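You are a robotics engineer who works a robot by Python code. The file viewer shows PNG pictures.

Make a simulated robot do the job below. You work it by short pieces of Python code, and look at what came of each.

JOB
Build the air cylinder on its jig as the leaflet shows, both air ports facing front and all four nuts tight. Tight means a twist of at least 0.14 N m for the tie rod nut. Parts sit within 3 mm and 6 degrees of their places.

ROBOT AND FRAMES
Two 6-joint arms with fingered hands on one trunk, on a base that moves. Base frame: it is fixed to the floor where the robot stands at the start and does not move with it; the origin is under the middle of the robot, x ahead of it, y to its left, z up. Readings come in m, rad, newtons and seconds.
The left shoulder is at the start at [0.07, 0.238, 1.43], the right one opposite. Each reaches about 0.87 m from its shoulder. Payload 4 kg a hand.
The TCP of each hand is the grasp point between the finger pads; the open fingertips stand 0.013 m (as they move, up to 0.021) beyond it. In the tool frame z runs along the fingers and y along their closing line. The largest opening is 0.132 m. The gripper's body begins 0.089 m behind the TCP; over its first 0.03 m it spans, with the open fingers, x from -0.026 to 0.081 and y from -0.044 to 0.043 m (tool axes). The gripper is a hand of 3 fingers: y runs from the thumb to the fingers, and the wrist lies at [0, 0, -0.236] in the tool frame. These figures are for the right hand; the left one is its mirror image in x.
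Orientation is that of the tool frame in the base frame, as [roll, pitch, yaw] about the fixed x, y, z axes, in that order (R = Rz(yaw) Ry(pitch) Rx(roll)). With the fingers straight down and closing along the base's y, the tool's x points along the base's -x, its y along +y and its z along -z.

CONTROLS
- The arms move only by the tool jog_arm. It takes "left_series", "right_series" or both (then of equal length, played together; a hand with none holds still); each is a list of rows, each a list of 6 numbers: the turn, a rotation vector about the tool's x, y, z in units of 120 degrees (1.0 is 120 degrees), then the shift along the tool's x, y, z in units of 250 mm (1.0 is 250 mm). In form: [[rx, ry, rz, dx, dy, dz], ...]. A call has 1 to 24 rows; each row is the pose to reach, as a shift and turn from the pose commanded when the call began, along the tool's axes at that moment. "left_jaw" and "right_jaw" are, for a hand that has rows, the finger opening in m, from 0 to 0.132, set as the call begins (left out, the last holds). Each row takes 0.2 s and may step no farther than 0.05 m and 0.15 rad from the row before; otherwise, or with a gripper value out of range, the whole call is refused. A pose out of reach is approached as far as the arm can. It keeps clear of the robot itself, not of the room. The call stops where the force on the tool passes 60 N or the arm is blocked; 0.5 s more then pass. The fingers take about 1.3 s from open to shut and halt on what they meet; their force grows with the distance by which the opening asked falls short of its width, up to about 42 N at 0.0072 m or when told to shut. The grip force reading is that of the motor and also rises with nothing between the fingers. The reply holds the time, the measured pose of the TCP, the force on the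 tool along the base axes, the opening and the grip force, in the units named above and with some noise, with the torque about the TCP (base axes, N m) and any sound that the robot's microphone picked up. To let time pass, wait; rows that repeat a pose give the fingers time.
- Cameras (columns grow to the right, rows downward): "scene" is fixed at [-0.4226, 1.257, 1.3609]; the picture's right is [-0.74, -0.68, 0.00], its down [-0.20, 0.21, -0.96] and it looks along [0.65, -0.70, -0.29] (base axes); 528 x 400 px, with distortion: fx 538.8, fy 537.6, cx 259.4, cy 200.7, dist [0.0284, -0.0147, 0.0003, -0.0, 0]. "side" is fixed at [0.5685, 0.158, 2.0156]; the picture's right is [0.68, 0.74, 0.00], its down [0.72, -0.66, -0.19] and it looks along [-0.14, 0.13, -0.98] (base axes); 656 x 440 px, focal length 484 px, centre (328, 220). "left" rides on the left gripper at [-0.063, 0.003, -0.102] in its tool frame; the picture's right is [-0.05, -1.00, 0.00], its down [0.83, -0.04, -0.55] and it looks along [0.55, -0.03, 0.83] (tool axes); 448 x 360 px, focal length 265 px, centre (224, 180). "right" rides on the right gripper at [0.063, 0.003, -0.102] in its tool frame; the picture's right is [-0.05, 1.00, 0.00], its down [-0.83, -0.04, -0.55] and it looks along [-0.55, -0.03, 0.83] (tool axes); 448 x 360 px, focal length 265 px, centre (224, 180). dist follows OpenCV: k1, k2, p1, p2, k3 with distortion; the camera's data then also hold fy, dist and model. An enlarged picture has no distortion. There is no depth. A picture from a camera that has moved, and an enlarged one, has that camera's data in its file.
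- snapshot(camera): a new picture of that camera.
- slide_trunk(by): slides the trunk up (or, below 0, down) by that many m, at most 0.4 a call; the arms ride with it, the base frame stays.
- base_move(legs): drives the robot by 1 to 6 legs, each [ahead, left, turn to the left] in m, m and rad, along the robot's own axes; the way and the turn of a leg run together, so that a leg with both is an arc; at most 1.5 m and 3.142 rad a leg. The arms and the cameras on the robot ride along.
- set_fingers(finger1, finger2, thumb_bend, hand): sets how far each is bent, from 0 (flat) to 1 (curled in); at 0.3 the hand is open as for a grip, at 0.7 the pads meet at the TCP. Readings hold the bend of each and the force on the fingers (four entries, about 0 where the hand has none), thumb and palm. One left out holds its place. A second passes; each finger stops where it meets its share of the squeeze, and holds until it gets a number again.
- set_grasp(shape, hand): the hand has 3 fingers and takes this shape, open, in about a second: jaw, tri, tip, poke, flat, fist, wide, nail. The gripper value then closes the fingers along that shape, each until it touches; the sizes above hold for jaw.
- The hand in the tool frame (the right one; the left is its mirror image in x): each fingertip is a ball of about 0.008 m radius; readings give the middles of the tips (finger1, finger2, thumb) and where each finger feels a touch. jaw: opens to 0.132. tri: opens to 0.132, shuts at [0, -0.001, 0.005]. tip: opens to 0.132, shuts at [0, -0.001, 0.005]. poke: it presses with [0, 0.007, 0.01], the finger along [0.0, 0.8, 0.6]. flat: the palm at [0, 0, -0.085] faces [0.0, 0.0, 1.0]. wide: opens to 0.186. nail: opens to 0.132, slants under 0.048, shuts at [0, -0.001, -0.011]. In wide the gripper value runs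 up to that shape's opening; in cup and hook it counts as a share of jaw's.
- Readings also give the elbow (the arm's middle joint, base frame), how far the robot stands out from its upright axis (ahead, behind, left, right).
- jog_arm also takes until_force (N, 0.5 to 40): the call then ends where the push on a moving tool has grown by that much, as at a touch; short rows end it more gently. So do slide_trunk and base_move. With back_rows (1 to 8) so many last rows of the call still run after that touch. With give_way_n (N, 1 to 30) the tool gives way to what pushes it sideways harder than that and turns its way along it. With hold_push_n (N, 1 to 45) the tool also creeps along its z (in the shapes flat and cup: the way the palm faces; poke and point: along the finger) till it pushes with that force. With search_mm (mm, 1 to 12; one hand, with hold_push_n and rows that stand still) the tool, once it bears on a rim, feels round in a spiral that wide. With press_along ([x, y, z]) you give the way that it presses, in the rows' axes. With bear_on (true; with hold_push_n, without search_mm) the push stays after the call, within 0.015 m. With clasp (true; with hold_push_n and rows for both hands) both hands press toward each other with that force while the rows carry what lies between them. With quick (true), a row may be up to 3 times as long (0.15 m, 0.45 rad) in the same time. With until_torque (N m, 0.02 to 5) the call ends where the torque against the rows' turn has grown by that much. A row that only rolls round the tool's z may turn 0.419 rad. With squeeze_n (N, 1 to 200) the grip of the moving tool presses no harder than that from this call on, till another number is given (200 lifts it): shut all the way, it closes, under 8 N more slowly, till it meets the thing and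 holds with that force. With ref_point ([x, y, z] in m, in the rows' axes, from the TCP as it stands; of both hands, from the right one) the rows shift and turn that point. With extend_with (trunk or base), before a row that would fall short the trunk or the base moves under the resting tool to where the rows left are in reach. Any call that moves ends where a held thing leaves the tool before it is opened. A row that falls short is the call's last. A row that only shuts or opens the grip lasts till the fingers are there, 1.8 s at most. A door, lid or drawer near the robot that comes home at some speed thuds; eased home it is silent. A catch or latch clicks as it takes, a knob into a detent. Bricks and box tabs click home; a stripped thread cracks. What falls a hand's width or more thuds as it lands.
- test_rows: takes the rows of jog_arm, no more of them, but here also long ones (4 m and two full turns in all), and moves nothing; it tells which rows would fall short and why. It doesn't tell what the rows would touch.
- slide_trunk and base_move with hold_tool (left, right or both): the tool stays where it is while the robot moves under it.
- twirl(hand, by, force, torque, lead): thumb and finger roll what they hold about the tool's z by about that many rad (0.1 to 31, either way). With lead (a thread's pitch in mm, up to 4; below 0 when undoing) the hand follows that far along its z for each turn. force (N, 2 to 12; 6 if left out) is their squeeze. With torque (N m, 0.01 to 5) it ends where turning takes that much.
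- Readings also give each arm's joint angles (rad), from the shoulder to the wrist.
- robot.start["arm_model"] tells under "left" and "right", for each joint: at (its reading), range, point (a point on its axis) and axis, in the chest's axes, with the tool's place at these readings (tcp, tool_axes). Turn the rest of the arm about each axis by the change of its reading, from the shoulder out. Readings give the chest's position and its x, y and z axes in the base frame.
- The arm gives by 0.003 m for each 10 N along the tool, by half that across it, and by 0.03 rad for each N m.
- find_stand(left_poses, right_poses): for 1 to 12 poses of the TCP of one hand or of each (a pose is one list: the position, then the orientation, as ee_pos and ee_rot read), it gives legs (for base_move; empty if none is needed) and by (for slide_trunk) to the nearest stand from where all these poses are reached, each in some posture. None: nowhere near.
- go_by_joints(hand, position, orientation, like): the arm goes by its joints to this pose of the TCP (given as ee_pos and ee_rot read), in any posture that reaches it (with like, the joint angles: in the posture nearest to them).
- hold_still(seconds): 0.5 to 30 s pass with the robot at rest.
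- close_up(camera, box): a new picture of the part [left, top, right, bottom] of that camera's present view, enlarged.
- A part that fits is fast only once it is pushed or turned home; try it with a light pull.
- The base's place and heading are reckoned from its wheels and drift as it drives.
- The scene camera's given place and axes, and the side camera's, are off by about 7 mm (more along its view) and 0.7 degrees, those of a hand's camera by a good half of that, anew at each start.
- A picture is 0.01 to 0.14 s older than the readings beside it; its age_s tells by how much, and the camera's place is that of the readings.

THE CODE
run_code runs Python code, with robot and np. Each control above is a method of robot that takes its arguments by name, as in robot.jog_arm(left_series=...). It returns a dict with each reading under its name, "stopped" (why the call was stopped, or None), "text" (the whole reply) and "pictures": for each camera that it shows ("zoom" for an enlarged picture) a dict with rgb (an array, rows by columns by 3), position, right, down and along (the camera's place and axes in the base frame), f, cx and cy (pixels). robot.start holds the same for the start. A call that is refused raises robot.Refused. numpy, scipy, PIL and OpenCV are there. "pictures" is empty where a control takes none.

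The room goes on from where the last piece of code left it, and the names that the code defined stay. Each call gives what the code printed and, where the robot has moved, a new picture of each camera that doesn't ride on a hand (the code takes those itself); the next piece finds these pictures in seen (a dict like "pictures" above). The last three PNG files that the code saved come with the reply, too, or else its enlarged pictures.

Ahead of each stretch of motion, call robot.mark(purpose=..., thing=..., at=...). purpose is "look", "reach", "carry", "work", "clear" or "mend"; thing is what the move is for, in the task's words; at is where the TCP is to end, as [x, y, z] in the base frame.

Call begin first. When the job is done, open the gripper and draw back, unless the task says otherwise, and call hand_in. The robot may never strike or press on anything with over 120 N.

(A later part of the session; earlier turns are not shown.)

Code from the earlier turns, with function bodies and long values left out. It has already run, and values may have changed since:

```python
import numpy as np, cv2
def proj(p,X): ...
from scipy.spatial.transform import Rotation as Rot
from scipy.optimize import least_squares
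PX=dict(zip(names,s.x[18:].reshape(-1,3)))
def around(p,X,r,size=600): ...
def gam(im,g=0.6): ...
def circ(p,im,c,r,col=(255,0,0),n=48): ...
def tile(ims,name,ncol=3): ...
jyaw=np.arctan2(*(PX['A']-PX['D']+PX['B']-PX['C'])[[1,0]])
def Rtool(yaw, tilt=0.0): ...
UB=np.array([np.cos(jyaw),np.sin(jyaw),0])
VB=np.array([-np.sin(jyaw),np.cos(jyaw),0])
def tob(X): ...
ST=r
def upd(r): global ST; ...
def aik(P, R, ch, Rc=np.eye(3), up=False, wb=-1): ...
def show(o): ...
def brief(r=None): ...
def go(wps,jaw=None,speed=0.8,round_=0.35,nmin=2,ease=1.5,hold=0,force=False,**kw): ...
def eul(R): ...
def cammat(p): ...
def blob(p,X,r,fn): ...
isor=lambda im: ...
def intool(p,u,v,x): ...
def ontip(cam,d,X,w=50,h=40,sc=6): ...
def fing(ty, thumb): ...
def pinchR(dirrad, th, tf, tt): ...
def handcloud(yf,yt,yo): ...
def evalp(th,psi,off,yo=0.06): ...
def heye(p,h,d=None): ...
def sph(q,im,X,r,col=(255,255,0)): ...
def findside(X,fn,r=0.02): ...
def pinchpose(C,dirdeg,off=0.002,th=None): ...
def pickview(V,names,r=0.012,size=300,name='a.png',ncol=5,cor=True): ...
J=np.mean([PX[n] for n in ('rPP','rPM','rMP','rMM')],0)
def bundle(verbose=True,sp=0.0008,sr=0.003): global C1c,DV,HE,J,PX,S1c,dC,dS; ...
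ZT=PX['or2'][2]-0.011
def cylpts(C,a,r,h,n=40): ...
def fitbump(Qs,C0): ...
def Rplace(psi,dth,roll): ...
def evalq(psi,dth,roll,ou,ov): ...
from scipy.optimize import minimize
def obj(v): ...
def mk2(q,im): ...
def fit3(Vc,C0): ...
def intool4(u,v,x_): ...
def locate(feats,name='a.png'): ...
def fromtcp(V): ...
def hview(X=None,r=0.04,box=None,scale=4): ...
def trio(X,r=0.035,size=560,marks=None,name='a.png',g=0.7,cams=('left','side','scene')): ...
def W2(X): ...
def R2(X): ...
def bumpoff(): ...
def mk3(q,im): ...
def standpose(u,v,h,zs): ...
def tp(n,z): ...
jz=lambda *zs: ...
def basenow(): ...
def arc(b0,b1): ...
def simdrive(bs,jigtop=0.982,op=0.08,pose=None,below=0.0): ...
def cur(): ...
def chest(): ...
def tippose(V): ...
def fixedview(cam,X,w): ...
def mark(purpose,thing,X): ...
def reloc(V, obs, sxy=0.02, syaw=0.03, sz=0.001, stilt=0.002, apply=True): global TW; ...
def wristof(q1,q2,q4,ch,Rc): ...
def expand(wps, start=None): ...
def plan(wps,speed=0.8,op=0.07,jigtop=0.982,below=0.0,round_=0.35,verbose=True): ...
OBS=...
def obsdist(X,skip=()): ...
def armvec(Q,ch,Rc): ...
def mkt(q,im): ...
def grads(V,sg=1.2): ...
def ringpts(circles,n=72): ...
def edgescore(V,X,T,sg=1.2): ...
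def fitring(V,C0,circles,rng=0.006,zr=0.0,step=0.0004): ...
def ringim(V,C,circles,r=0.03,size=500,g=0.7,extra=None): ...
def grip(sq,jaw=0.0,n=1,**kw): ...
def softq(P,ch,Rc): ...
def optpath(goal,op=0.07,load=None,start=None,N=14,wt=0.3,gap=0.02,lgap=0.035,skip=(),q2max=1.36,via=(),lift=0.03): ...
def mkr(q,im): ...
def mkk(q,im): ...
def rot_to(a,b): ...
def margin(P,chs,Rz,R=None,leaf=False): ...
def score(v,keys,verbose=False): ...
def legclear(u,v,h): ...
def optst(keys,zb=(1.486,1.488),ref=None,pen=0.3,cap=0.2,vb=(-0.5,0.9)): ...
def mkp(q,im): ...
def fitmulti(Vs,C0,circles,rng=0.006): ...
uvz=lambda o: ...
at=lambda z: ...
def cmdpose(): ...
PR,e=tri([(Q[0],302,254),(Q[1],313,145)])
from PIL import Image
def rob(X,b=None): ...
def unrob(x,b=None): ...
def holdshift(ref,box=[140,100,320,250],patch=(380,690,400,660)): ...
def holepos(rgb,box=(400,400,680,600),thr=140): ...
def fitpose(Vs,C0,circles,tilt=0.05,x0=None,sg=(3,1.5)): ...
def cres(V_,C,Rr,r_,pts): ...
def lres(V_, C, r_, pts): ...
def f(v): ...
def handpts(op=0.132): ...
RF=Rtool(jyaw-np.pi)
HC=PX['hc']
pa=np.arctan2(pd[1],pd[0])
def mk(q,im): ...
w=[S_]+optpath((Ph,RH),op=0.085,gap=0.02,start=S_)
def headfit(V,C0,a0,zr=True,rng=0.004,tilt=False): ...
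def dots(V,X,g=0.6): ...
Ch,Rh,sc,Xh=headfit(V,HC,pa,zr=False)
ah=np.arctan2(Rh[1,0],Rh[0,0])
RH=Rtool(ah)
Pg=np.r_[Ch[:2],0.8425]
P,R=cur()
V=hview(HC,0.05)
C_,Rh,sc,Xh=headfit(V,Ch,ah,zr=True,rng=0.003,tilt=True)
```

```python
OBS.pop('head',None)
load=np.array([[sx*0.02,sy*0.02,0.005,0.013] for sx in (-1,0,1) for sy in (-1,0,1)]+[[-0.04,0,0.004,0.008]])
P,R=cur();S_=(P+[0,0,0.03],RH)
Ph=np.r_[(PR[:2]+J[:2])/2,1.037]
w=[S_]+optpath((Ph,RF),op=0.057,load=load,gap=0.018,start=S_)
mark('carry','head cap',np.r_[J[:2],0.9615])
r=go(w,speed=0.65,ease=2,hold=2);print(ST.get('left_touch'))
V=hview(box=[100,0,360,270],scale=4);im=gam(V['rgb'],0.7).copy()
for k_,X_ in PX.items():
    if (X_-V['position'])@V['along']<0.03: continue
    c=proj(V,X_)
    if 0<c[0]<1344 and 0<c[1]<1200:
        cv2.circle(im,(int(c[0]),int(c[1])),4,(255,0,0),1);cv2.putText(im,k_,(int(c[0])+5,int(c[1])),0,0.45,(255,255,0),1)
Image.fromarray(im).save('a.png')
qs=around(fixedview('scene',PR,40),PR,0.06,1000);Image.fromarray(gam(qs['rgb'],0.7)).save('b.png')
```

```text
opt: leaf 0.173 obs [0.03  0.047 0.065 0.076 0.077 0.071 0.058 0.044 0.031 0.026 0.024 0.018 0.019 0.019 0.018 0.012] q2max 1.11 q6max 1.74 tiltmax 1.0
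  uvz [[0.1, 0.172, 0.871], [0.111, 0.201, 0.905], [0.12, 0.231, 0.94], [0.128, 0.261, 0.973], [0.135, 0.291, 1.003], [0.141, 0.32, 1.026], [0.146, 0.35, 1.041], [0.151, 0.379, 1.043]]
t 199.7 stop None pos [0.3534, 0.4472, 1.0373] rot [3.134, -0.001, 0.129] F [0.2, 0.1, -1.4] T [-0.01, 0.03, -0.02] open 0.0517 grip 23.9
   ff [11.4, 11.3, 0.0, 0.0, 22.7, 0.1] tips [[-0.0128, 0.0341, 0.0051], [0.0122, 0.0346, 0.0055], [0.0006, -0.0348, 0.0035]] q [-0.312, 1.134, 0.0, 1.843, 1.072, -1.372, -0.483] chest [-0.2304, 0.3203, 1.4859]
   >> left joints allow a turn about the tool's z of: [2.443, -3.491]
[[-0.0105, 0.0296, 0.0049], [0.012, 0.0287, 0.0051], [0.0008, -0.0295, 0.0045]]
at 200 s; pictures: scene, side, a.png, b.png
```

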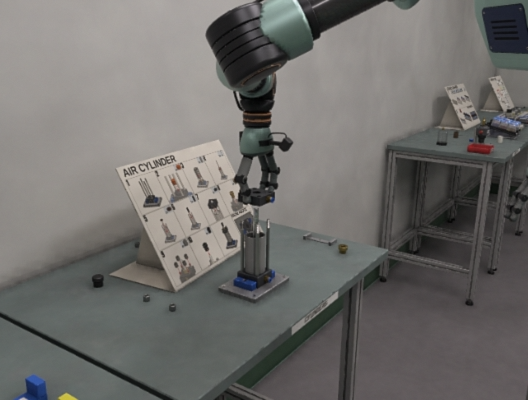

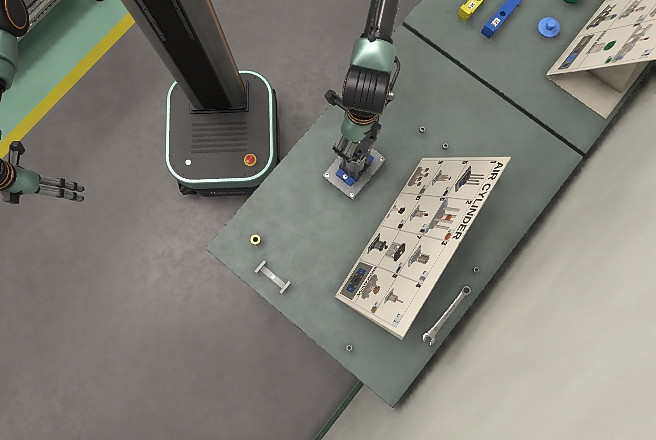

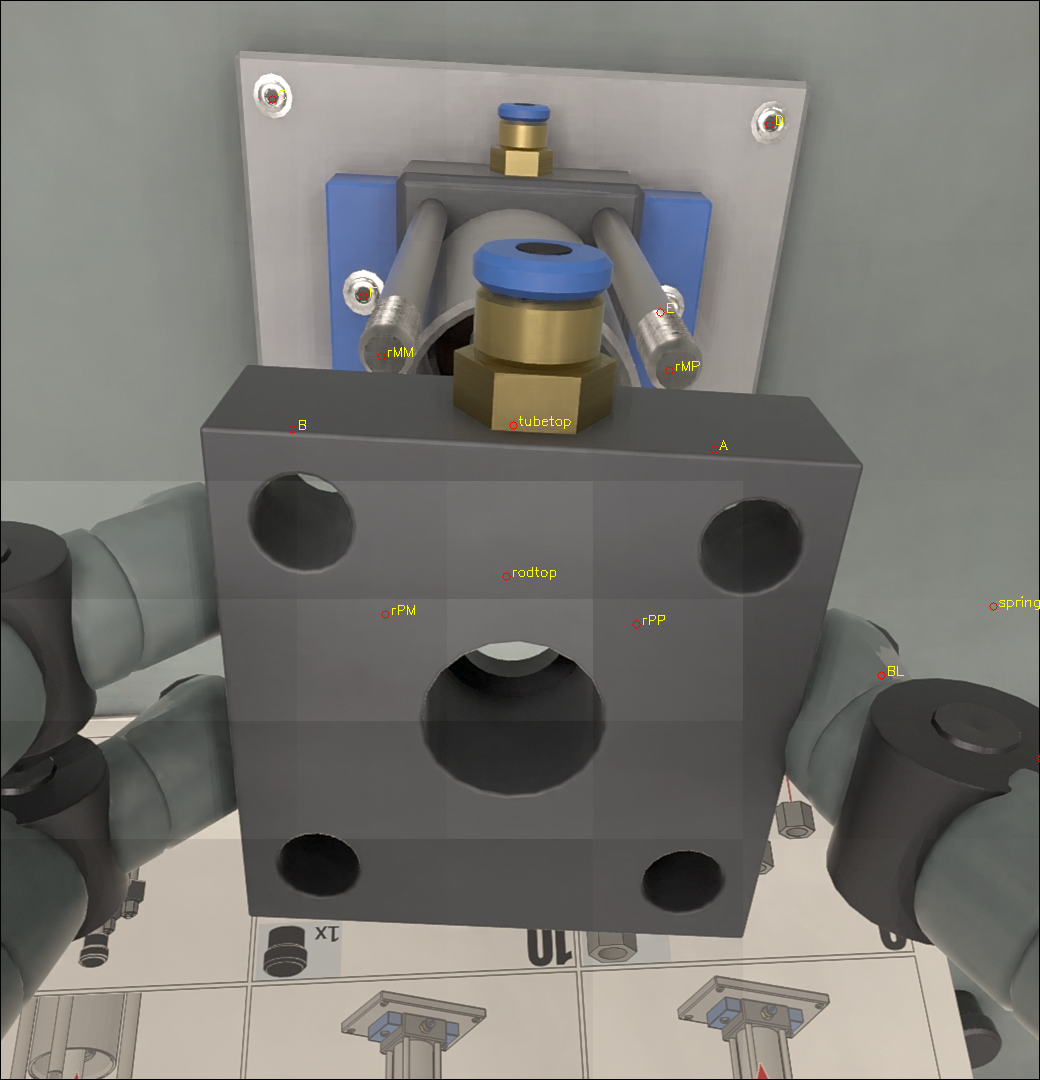

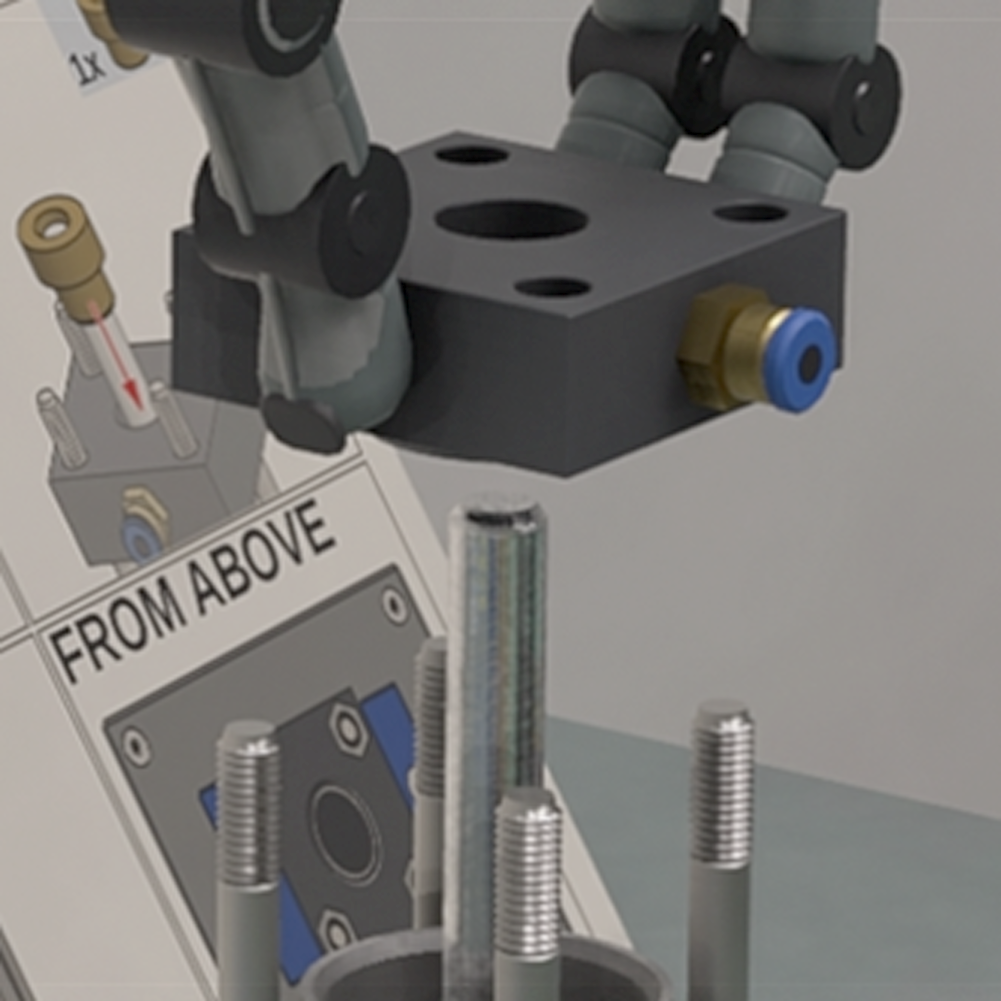

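```python
def pick(V,names,rad={'r':[(0.003,0)]},show_=True,rng=0.003):
    obs=[];ims=[]
    for n in names:
        X=PX[n];circles=[(0.003,0)] if n[0]=='r' and n!='rodtop' else [(0.005,0)] if n=='rodtop' else [(0.0016,0),(0.0035,-0.0005)]
        C,sc=fitring(V,X,circles,rng=rng,step=0.0003);c=proj(V,C);obs.append((n,c[0],c[1]));ims.append(cv2.resize(ringim(V,C,circles,r=0.009,size=300),(300,300)))
    tile(ims,'c.png');return obs
obs=pick(V,['C','D','F','rMM','rMP']);print(np.round([o[1:] for o in obs],1).tolist())
Vc=reloc(V,[('C',273,96),('D',770.5,122),('F',363,293),obs[3],obs[4]],sxy=0.005,syaw=0.01,sz=0.001,stilt=0.006,apply=False)
P,R=cur()
C_,Rh,sc,Xh=headfit(Vc,P+R@[0,0,-0.0065],jyaw+np.pi,zr=True,rng=0.003,tilt=True)
def hrep(C_,Rh):
    Cb=C_-Rh[:,2]*0.0245
    print('top-J',((tob(C_)-tob(J))*1000).round(1),'spigot-PR',((tob(Cb)-tob(PR))*1000).round(1),'tilt',(Rh[:,2]@UB).round(3),(Rh[:,2]@VB).round(3),'yaw',np.degrees(np.arctan2(-Rh[1,0],-Rh[0,0])-jyaw).round(2));return Cb
hrep(C_,Rh);print(sc)
print('scene: head centre',proj(qs,C_),'seen 511,219; rod',proj(qs,PR),'seen 499,502; ties',[proj(qs,PX[k]).round(1) for k in ('rPP','rMP','rMM')],'seen 249,727 528,796 724,707')
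print('tie rod square yaw',np.degrees(np.arctan2(*(PX['rPP']+PX['rPM']-PX['rMP']-PX['rMM'])[[1,0]])-jyaw))
```

```text
[[272.1, 96.1], [770.9, 122.8], [364.8, 292.3], [384.7, 354.4], [676.5, 368.6]]
reloc [0.0004, -0.0008, -0.0005, 0.0041, -0.0015, 0.0025] sd [0.0003, 0.0002, 0.0006, 0.0017, 0.0018, 0.0029] res [[-0.9, -0.1], [0.8, 0.2], [0.7, 0.3], [0.9, -0.1], [-1.2, -0.2]]
top-J [-1.5 -2.3 62.7] spigot-PR [-0.8 -0.3 11. ] tilt -0.006 -0.005 yaw -0.06
0.8528159873202449
scene: head centre [514.96719858 218.75840611] seen 511,219; rod [503.16690468 503.16690468] seen 499,502; ties [array([250.9, 731.8]), array([531.9, 797.8]), array([724., 711.])] seen 249,727 528,796 724,707
tie rod square yaw 0.36156160021347566
at 200 s; pictures: c.png
```

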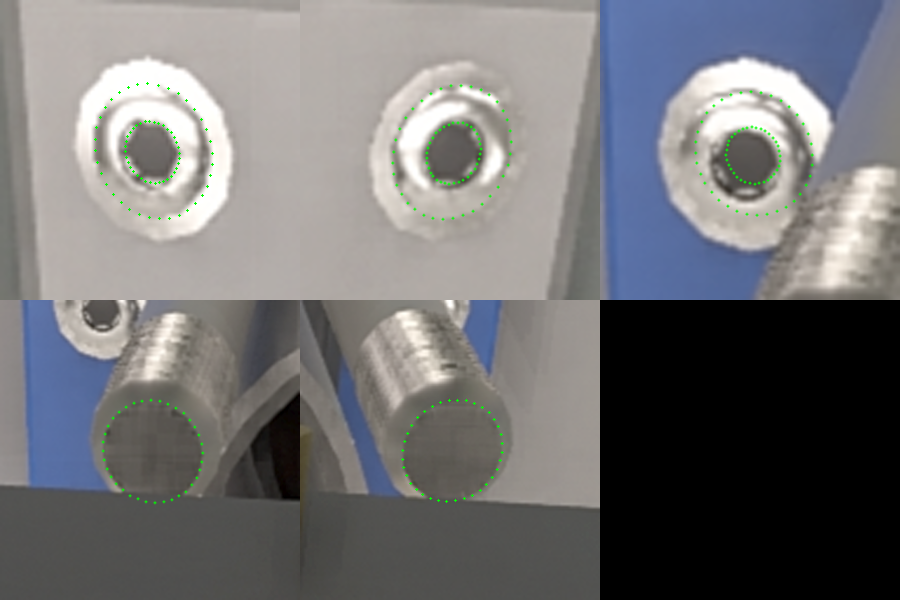

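```python
P,R=cur()
Rn=Rot.from_rotvec(np.cross(Rh[:,2],[0,0,1])+[0,0,np.radians(0.35)]).as_matrix()@R
d1=0.0010*UB+0.0009*VB;d2=0.0015*UB+0.0023*VB
r=go([(P+d1-[0,0,0.006],Rn),(P+d1-[0,0,0.02],Rn),(P+d2-[0,0,0.036],Rn)],speed=0.06,ease=0,round_=0.02,until_force=3,hold=1)
print((tob(cur()[0])-tob(P))*1000,ST.get('left_touch'))
V=hview(box=[100,0,360,270],scale=4);Image.fromarray(gam(V['rgb'],0.7)).save('a.png')
qs=around(fixedview('scene',PR-[0,0,0.02],40),PR-[0,0,0.02],0.06,1000);Image.fromarray(gam(qs['rgb'],0.7)).save('b.png')
```

```text
t 202.8 stop None pos [0.3559, 0.4523, 0.999] rot [3.132, -0.001, 0.135] F [-0.7, -0.1, -1.8] T [-0.02, 0.03, 0.0] open 0.0517 grip 23.6
   ff [11.3, 11.4, 0.0, 0.1, 22.6, 0.0] tips [[-0.0128, 0.0341, 0.0051], [0.0122, 0.0346, 0.0055], [0.0006, -0.0348, 0.0035]] q [-0.274, 0.991, 0.0, 1.752, 0.962, -1.393, -0.576] chest [-0.2304, 0.3203, 1.4859]
   >> left joints allow a turn about the tool's z of: [2.443, -3.491]
[  3.15522464   4.72277011 -38.3       ] [[-0.0117, 0.0293, 0.0053], [0.012, 0.0286, 0.0053], [0.0, -0.0294, 0.0045]]
at 203 s; pictures: scene, side, a.png, b.png
```

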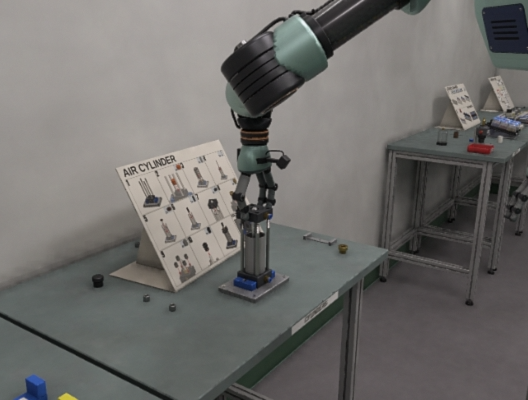

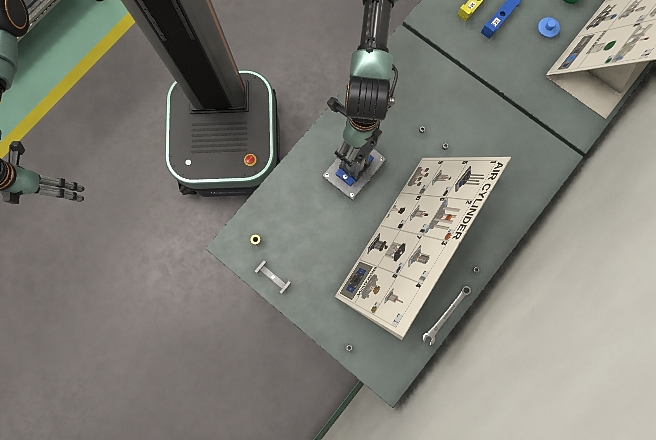

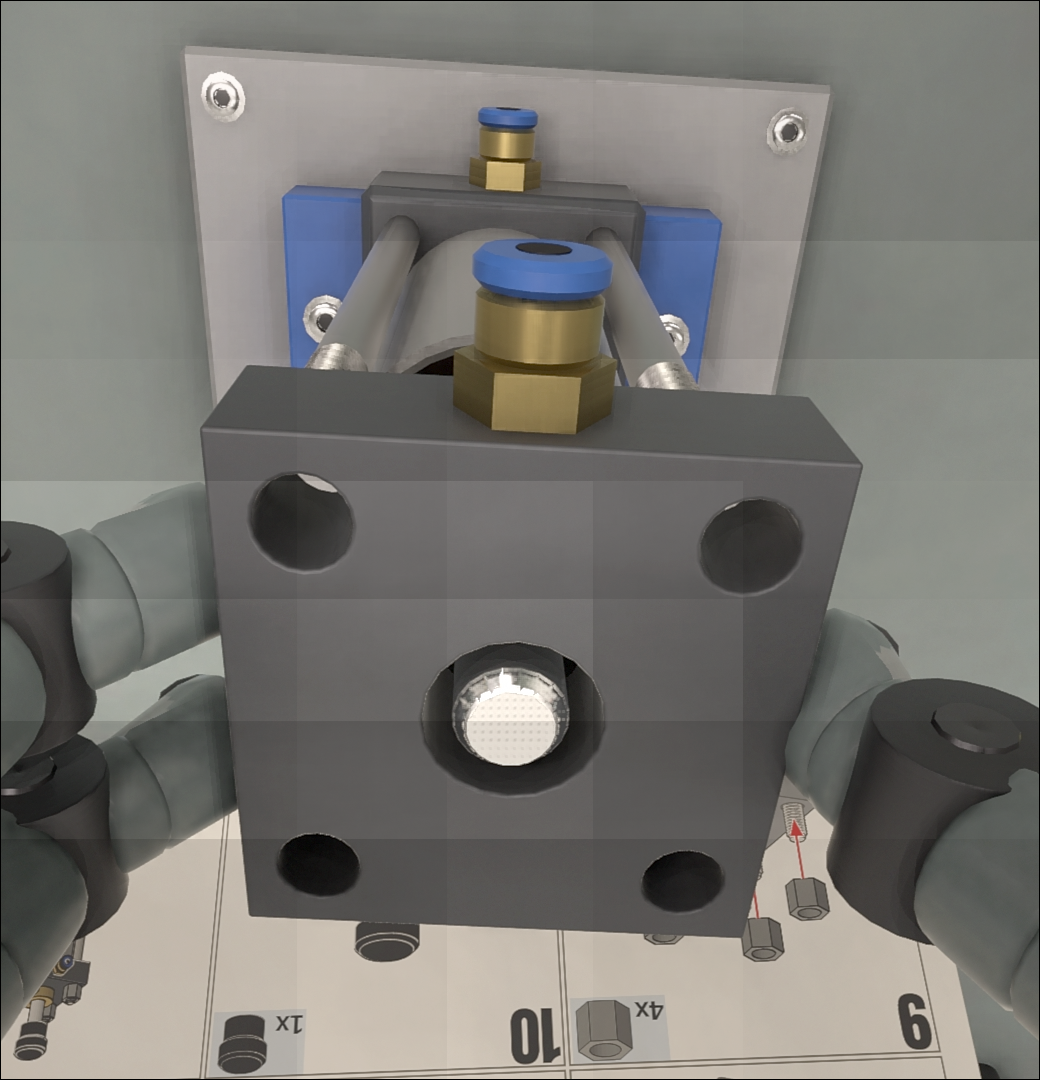

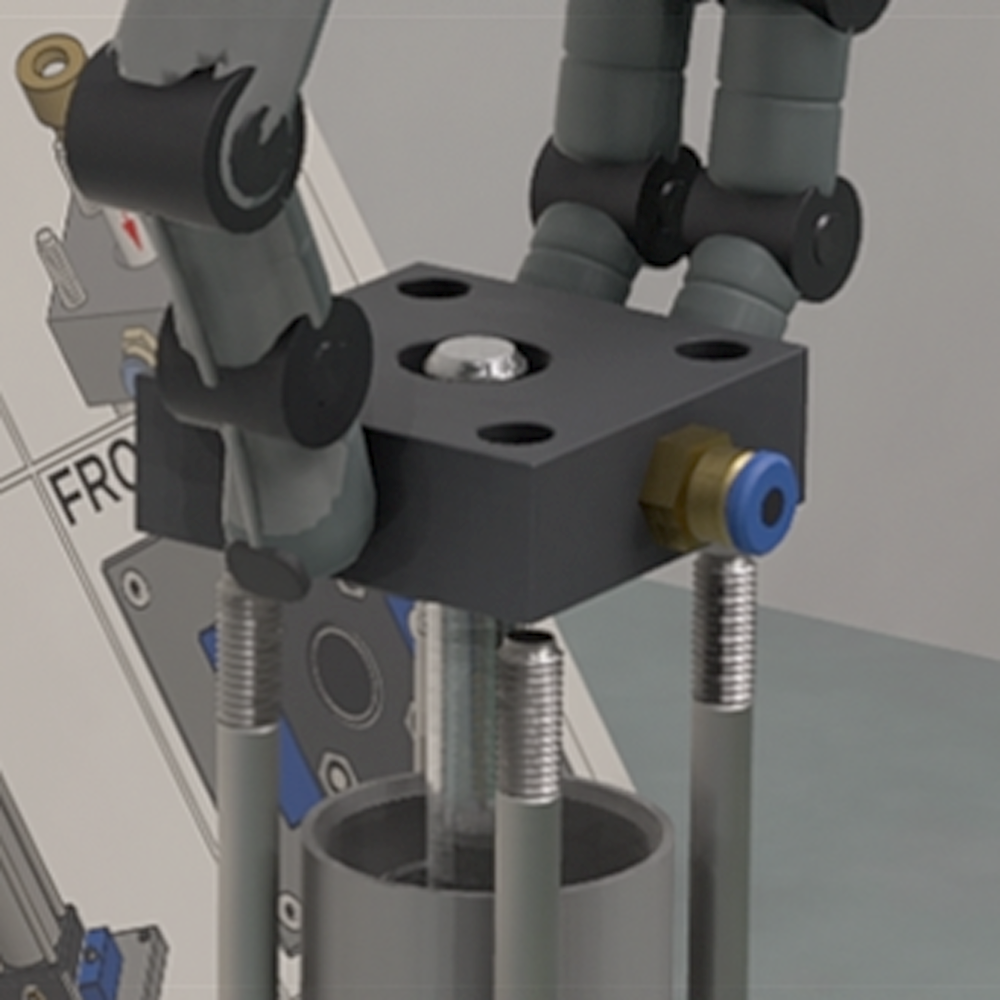

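```python
obs=pick(V,['C','D']);print(np.round([o[1:] for o in obs],1).tolist())
def relocL(V,obs,lines,sxy=0.005,syaw=0.01,sz=0.001,stilt=0.005):
    c=cur()[0];Xs=np.array([PX[o[0]] for o in obs]);uv=np.array([o[1:] for o in obs],float)
    def cam(d):
        Rd=Rot.from_rotvec(d[3:]).as_matrix();q=dict(V);q['position']=c+Rd@(V['position']-c)+d[:3];q['right'],q['down'],q['along']=(Rd@cammat(V)).T;return q
    f=lambda d:np.r_[(proj(cam(d),Xs)-uv).ravel()/1.2,np.concatenate([lres(cam(d),PX[n],0.004,p) for n,p in lines])/1.2,d/np.array([sxy,sxy,sz,stilt,stilt,syaw])]
    s=least_squares(f,np.zeros(6),x_scale=0.001);print('relocL',s.x.round(4),s.fun.round(1));return cam(s.x)
Vc=relocL(V,obs,[('rMM',[(322,343),(369,347)]),('rMP',[(638,366),(686,361)])])
P,R=cur()
C_,Rh,sc,Xh=headfit(Vc,P+R@[0,0,-0.0065],jyaw+np.pi,zr=True,rng=0.003,tilt=True);Cb=hrep(C_,Rh)
print('scene holes',[proj(qs,C_+Rh@[sx*0.0205,sy*0.0205,0]).round(1) for sx,sy in ((1,-1),(1,1),(-1,1))],'seen (515,433) (713,349) (434,287)')
print('scene tie',proj(qs,PX['rMP']).round(1),'seen 531,638')
print('cmd-meas',(tob(cmdpose()[0])-tob(P))*1000 if callable(cmdpose) else None)
```

```text
[[222.1, 97.4], [789.7, 132.2]]
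relocL [ 0.0011 -0.0012  0.0003  0.0048  0.0123  0.0031] [-0.2 -0.5  0.6 -1.  -5.7 -9.6 -9.3 -5.   0.2 -0.2  0.3  1.   2.5  0.3]
top-J [ 2.4  1.9 25.1] spigot-PR [  2.8   3.8 -26.5] tilt 0.005 -0.004 yaw 0.2
scene holes [array([508.2, 434.6]), array([704.8, 352.1]), array([426.3, 293.8])] seen (515,433) (713,349) (434,287)
scene tie [533.1 639.5] seen 531,638
cmd-meas mm [ 0.4 -1.3  1.2] mrad [1.4 2.7 0.6] rms 0.82
cmd-meas [ 0.18999449 -1.30930314  1.19354461]
at 203 s; pictures: scene, side, c.png
```

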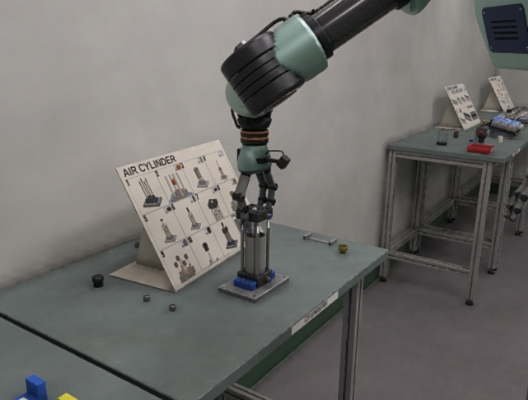

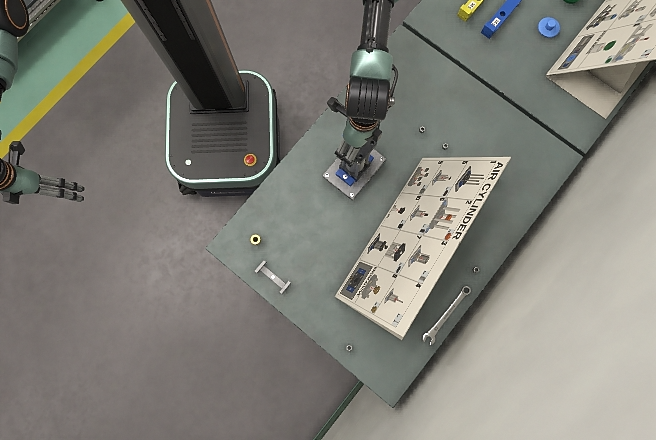

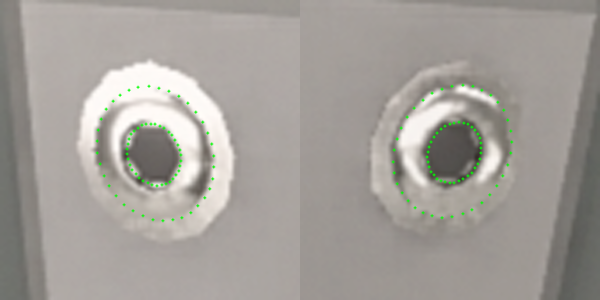

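```python
P,R=cur();d=-0.0010*UB-0.0019*VB
r=go([(P+d-[0,0,0.0015],R),(P+d-[0,0,0.040],R)],speed=0.04,ease=0,round_=0.01,until_force=4)
print((tob(cur()[0])-tob(P))*1000,ST.get('left_touch'))
V=hview(box=[100,0,360,270],scale=4);Image.fromarray(gam(V['rgb'],0.7)).save('a.png')
qs=around(fixedview('scene',PR-[0,0,0.04],40),PR-[0,0,0.04],0.06,1000);Image.fromarray(gam(qs['rgb'],0.7)).save('b.png')
```

```text
t 207.6 stop None pos [0.3552, 0.4493, 0.9601] rot [3.134, -0.001, 0.135] F [-0.9, 0.1, -1.1] T [0.02, 0.0, 0.01] open 0.0517 grip 23.7
   ff [11.4, 11.6, 0.1, 0.0, 22.9, 0.0] tips [[-0.0128, 0.0341, 0.0051], [0.0122, 0.0346, 0.0055], [0.0006, -0.0348, 0.0035]] q [-0.22, 0.843, 0.0, 1.648, 0.836, -1.396, -0.672] chest [-0.2304, 0.3201, 1.4859]
   >> left joints allow a turn about the tool's z of: [2.269, -3.665]
[ -1.09225337  -2.88044833 -38.9       ] [[-0.0122, 0.0287, 0.0051], [0.0118, 0.029, 0.0053], [0.0, -0.0289, 0.0038]]
at 208 s; pictures: scene, side, a.png, b.png
```

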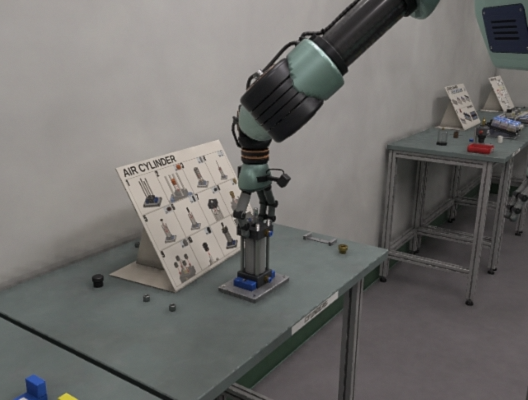

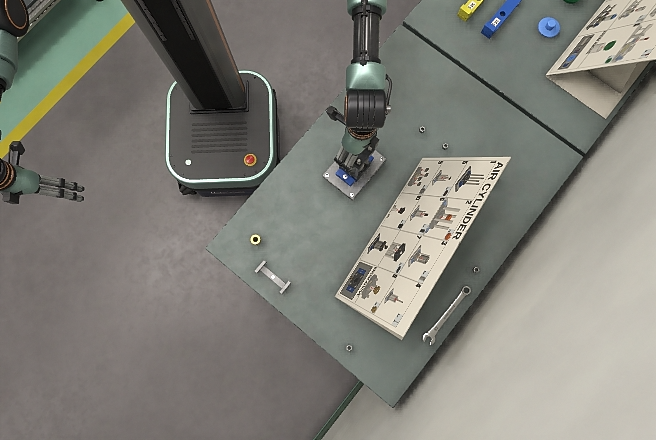

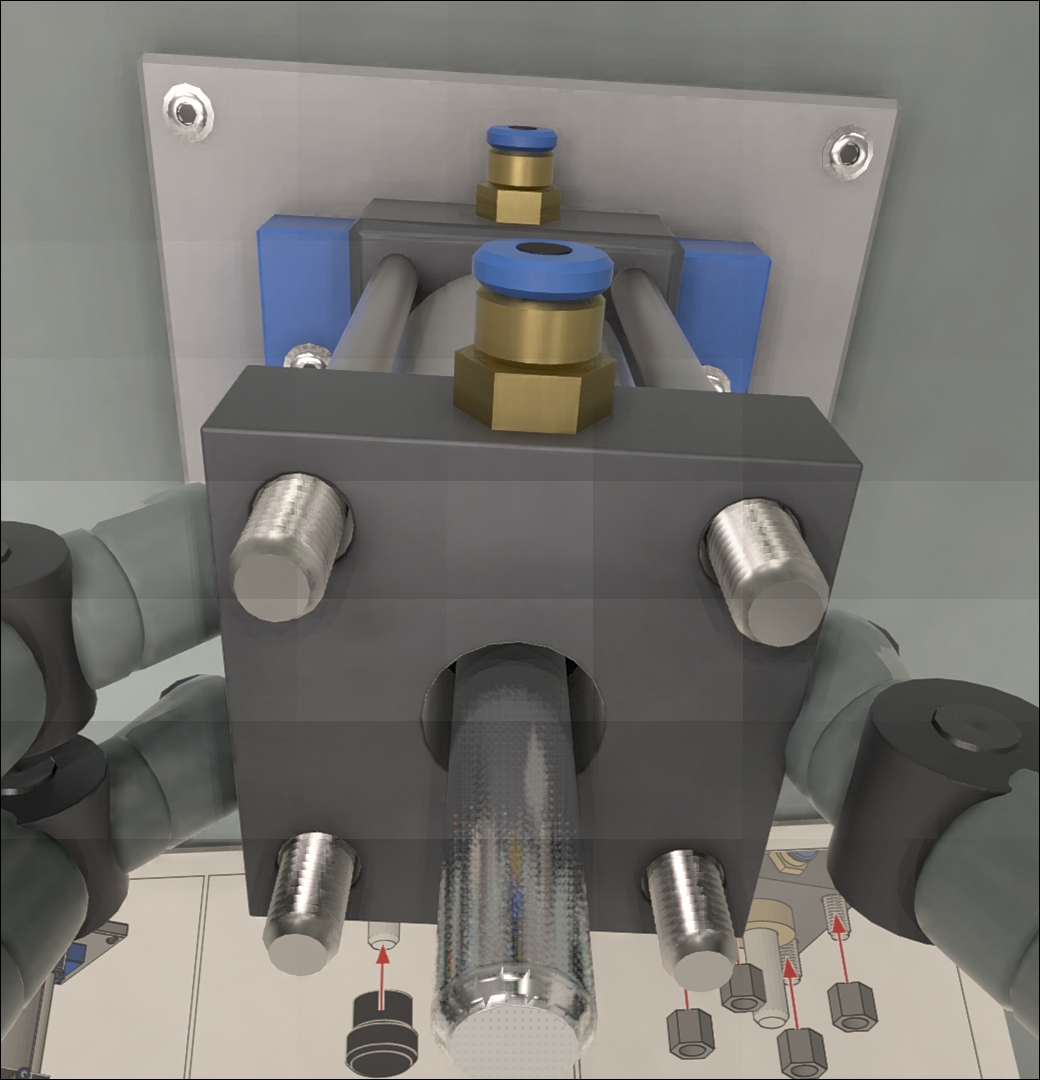

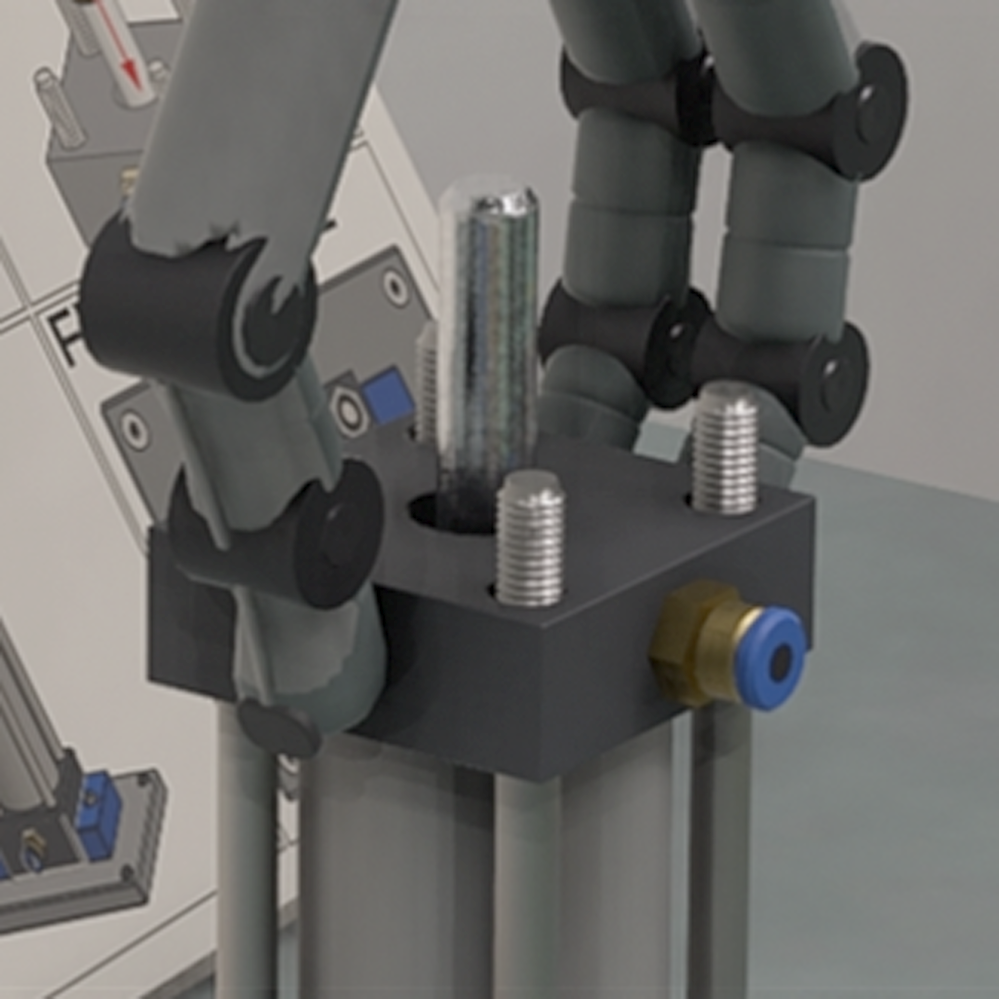

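```python
P,R=cur()
mark('work','head cap (press home)',P-[0,0,0.002])
r=go([(P-[0,0,0.007],R)],speed=0.02,ease=0,until_force=8)
print((tob(cur()[0])-tob(P))*1000,ST.get('left_touch'))
V=hview(box=[100,0,360,270],scale=4)
qs=around(fixedview('scene',PR-[0,0,0.05],40),PR-[0,0,0.05],0.06,1000)
P,R=cur()
C_,Rh,sc,Xh=headfit([V],P+R@[0,0,-0.0065],jyaw+np.pi,zr=True,rng=0.001,tilt=True);Cb=hrep(C_,Rh);print(C_)
Image.fromarray(gam(qs['rgb'],0.6)).save('b.png')
```

```text
t 209.5 stop stopped in row 7 (left hand): the force on the tool changed by as much as was asked; the commanded pose now lies on the row's line, as far along as the tool got pos [0.354, 0.4489, 0.9588] rot [3.134, -0.001, 0.135] F [0.2, -0.4, 0.6] T [0.04, -0.01, 0.01] open 0.0517 grip 24.0
   ff [12.1, 12.1, 0.0, 0.0, 24.0, 0.0] tips [[-0.0128, 0.0341, 0.0051], [0.0122, 0.0346, 0.0055], [0.0006, -0.0348, 0.0035]] q [-0.22, 0.838, 0.0, 1.648, 0.831, -1.396, -0.672] chest [-0.2306, 0.32, 1.4858]
   >> left joints allow a turn about the tool's z of: [2.269, -3.665] | stopped in row 7 (left hand): the force on the tool changed by as much as was asked; the commanded pose now lies on the row's line, as far along as the tool got
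[-1.24249582 -0.23707412 -1.3       ] [[-0.0123, 0.0287, 0.0051], [0.0116, 0.0284, 0.0045], [-0.0009, -0.03, 0.0035]]
top-J [ -0.7   0.5 -15.3] spigot-PR [ -0.1   2.7 -67. ] tilt -0.004 -0.015 yaw 1.04
[0.34685231 0.44127351 0.96568369]
at 209 s; pictures: scene, side, b.png
```

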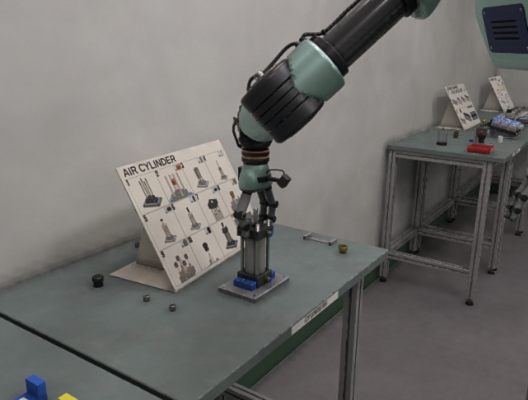

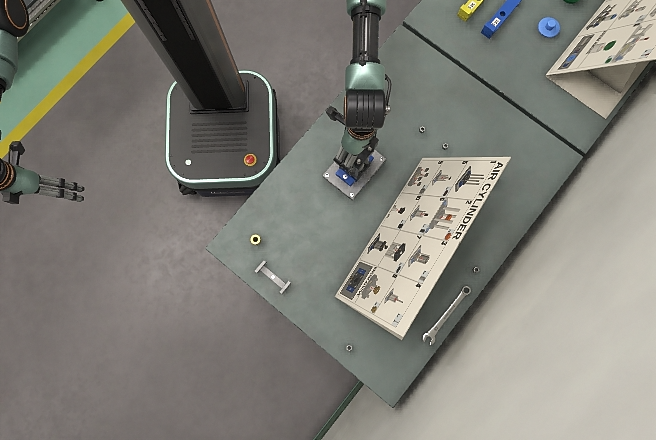

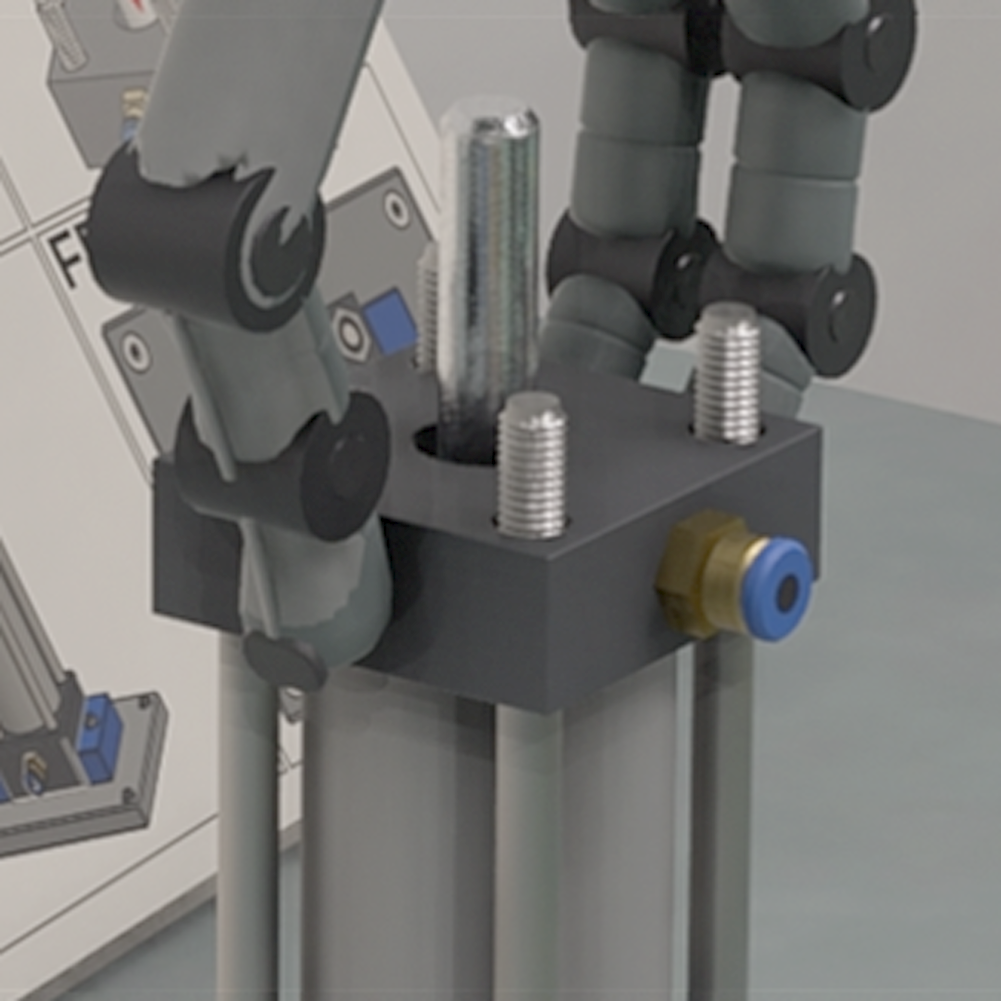

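```python
mark('clear','head cap',cur()[0])
r=grip(10,jaw=0.072,n=1)
ZH=0.9658
OBS['headon']=(J[:2].copy(),0.04,ZH+0.001)
BU=PX['bush']
def mk(q,im):
    circ(q,im,BU,0.0125,n=24);circ(q,im,BU-[0,0,0.008],0.0125,n=24,col=(0,255,0));circ(q,im,np.r_[BU[:2],ZT],0.009,n=24,col=(0,0,255))
q=trio(BU-[0,0,0.008],0.025,700,cams=('side','scene'),marks=mk)
RB=Rtool(jyaw-np.radians(180))
Ph=np.r_[BU[:2],0.878]-RB@[0.006,-0.001,0]
print(show(aik(Ph,RB,*chest())),show(aik(Ph-[0,0,0.036],RB,*chest())))
P,R=cur();S_=(P+[0,0,0.045],R)
w=[S_]+optpath((Ph,RB),op=0.072,gap=0.018,start=S_)
```

```text
t 210.6 stop None pos [0.3537, 0.449, 0.9583] rot [3.134, -0.001, 0.135] F [-0.2, 0.5, 0.2] T [-0.05, -0.01, -0.03] open 0.0715 grip 0.0
   ff [0.0, 0.1, 0.0, 0.1, 0.0, 0.1] tips [[-0.0116, 0.0439, 0.0048], [0.012, 0.0436, 0.0055], [-0.0008, -0.0442, 0.0043]] q [-0.22, 0.838, 0.0, 1.646, 0.831, -1.395, -0.672] chest [-0.2307, 0.32, 1.4859]
   >> left joints allow a turn about the tool's z of: [2.269, -3.665]
(array([ 0.45, -0.03,  0.  ,  0.9 , -0.03, -1.35, -0.71]), array([0.09, 0.33, 1.21]), array([0.31, 0.13, 1.11])) (array([ 0.53, -0.03,  0.  ,  0.65, -0.03, -1.18, -0.7 ]), array([0.1 , 0.32, 1.22]), array([0.31, 0.13, 1.08]))
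opt: leaf 0.167 obs [0.01  0.017 0.018 0.018 0.018 0.019 0.018 0.027 0.04  0.061 0.085 0.094 0.071 0.051 0.036 0.033] q2max 0.98 q6max 1.71 tiltmax 2.0
  uvz [[0.152, 0.395, 1.003], [0.177, 0.375, 1.02], [0.188, 0.346, 1.02], [0.185, 0.308, 1.005], [0.172, 0.263, 0.982], [0.151, 0.215, 0.954], [0.125, 0.166, 0.924], [0.094, 0.116, 0.893]]
at 211 s; pictures: scene, side, a.png
```

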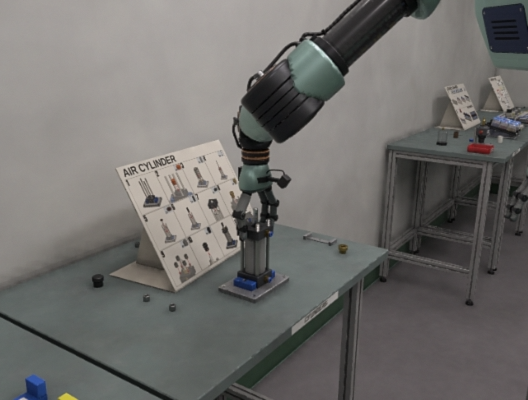

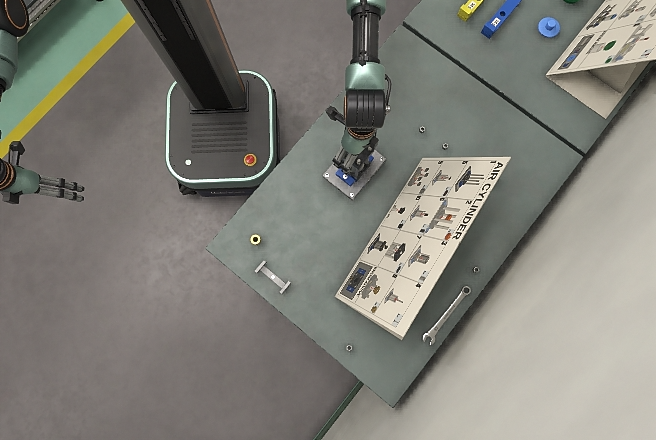

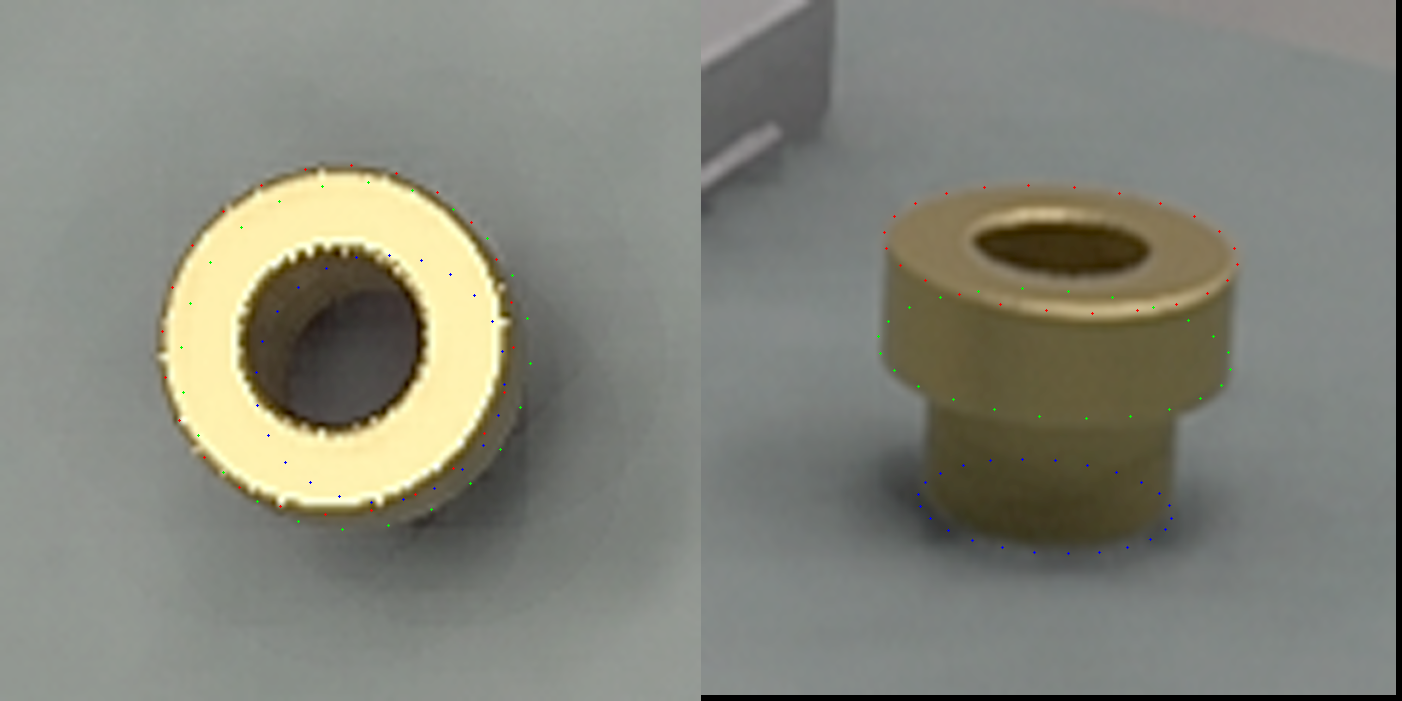

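```python
mark('reach','brass bushing',np.r_[BU[:2],0.842])
r=go(w,speed=0.8,hold=2)
V=hview(BU,0.04)
Cb,sc=fitring(V,BU,[(0.0118,0.0),(0.007,0.0)],rng=0.005);P,R=cur();print(Cb-BU,sc,'in tool',R.T@(Cb-P))
Image.fromarray(ringim(V,Cb,[(0.0118,0.0),(0.007,0),(0.0125,-0.0085)],r=0.03,size=700)).save('a.png')
```

```text
t 214.7 stop None pos [0.32, 0.141, 0.8772] rot [-3.139, 0.004, 0.135] F [0.4, 0.3, -0.1] T [-0.03, -0.01, 0.01] open 0.0716 grip 0.1
   ff [0.0, 0.0, 0.0, 0.1, 0.0, 0.0] tips [[-0.0116, 0.0439, 0.0048], [0.012, 0.0436, 0.0055], [-0.0008, -0.0442, 0.0043]] q [0.44, -0.024, 0.0, 0.925, -0.021, -1.367, -0.714] chest [-0.2298, 0.3197, 1.4855]
   >> left joints allow a turn about the tool's z of: [2.269, -3.665]
[-0.00112386  0.00000645  0.        ] 0.4722375156317754 in tool [0.00376913 0.00042905 0.03527897]
at 215 s; pictures: scene, side, a.png
```

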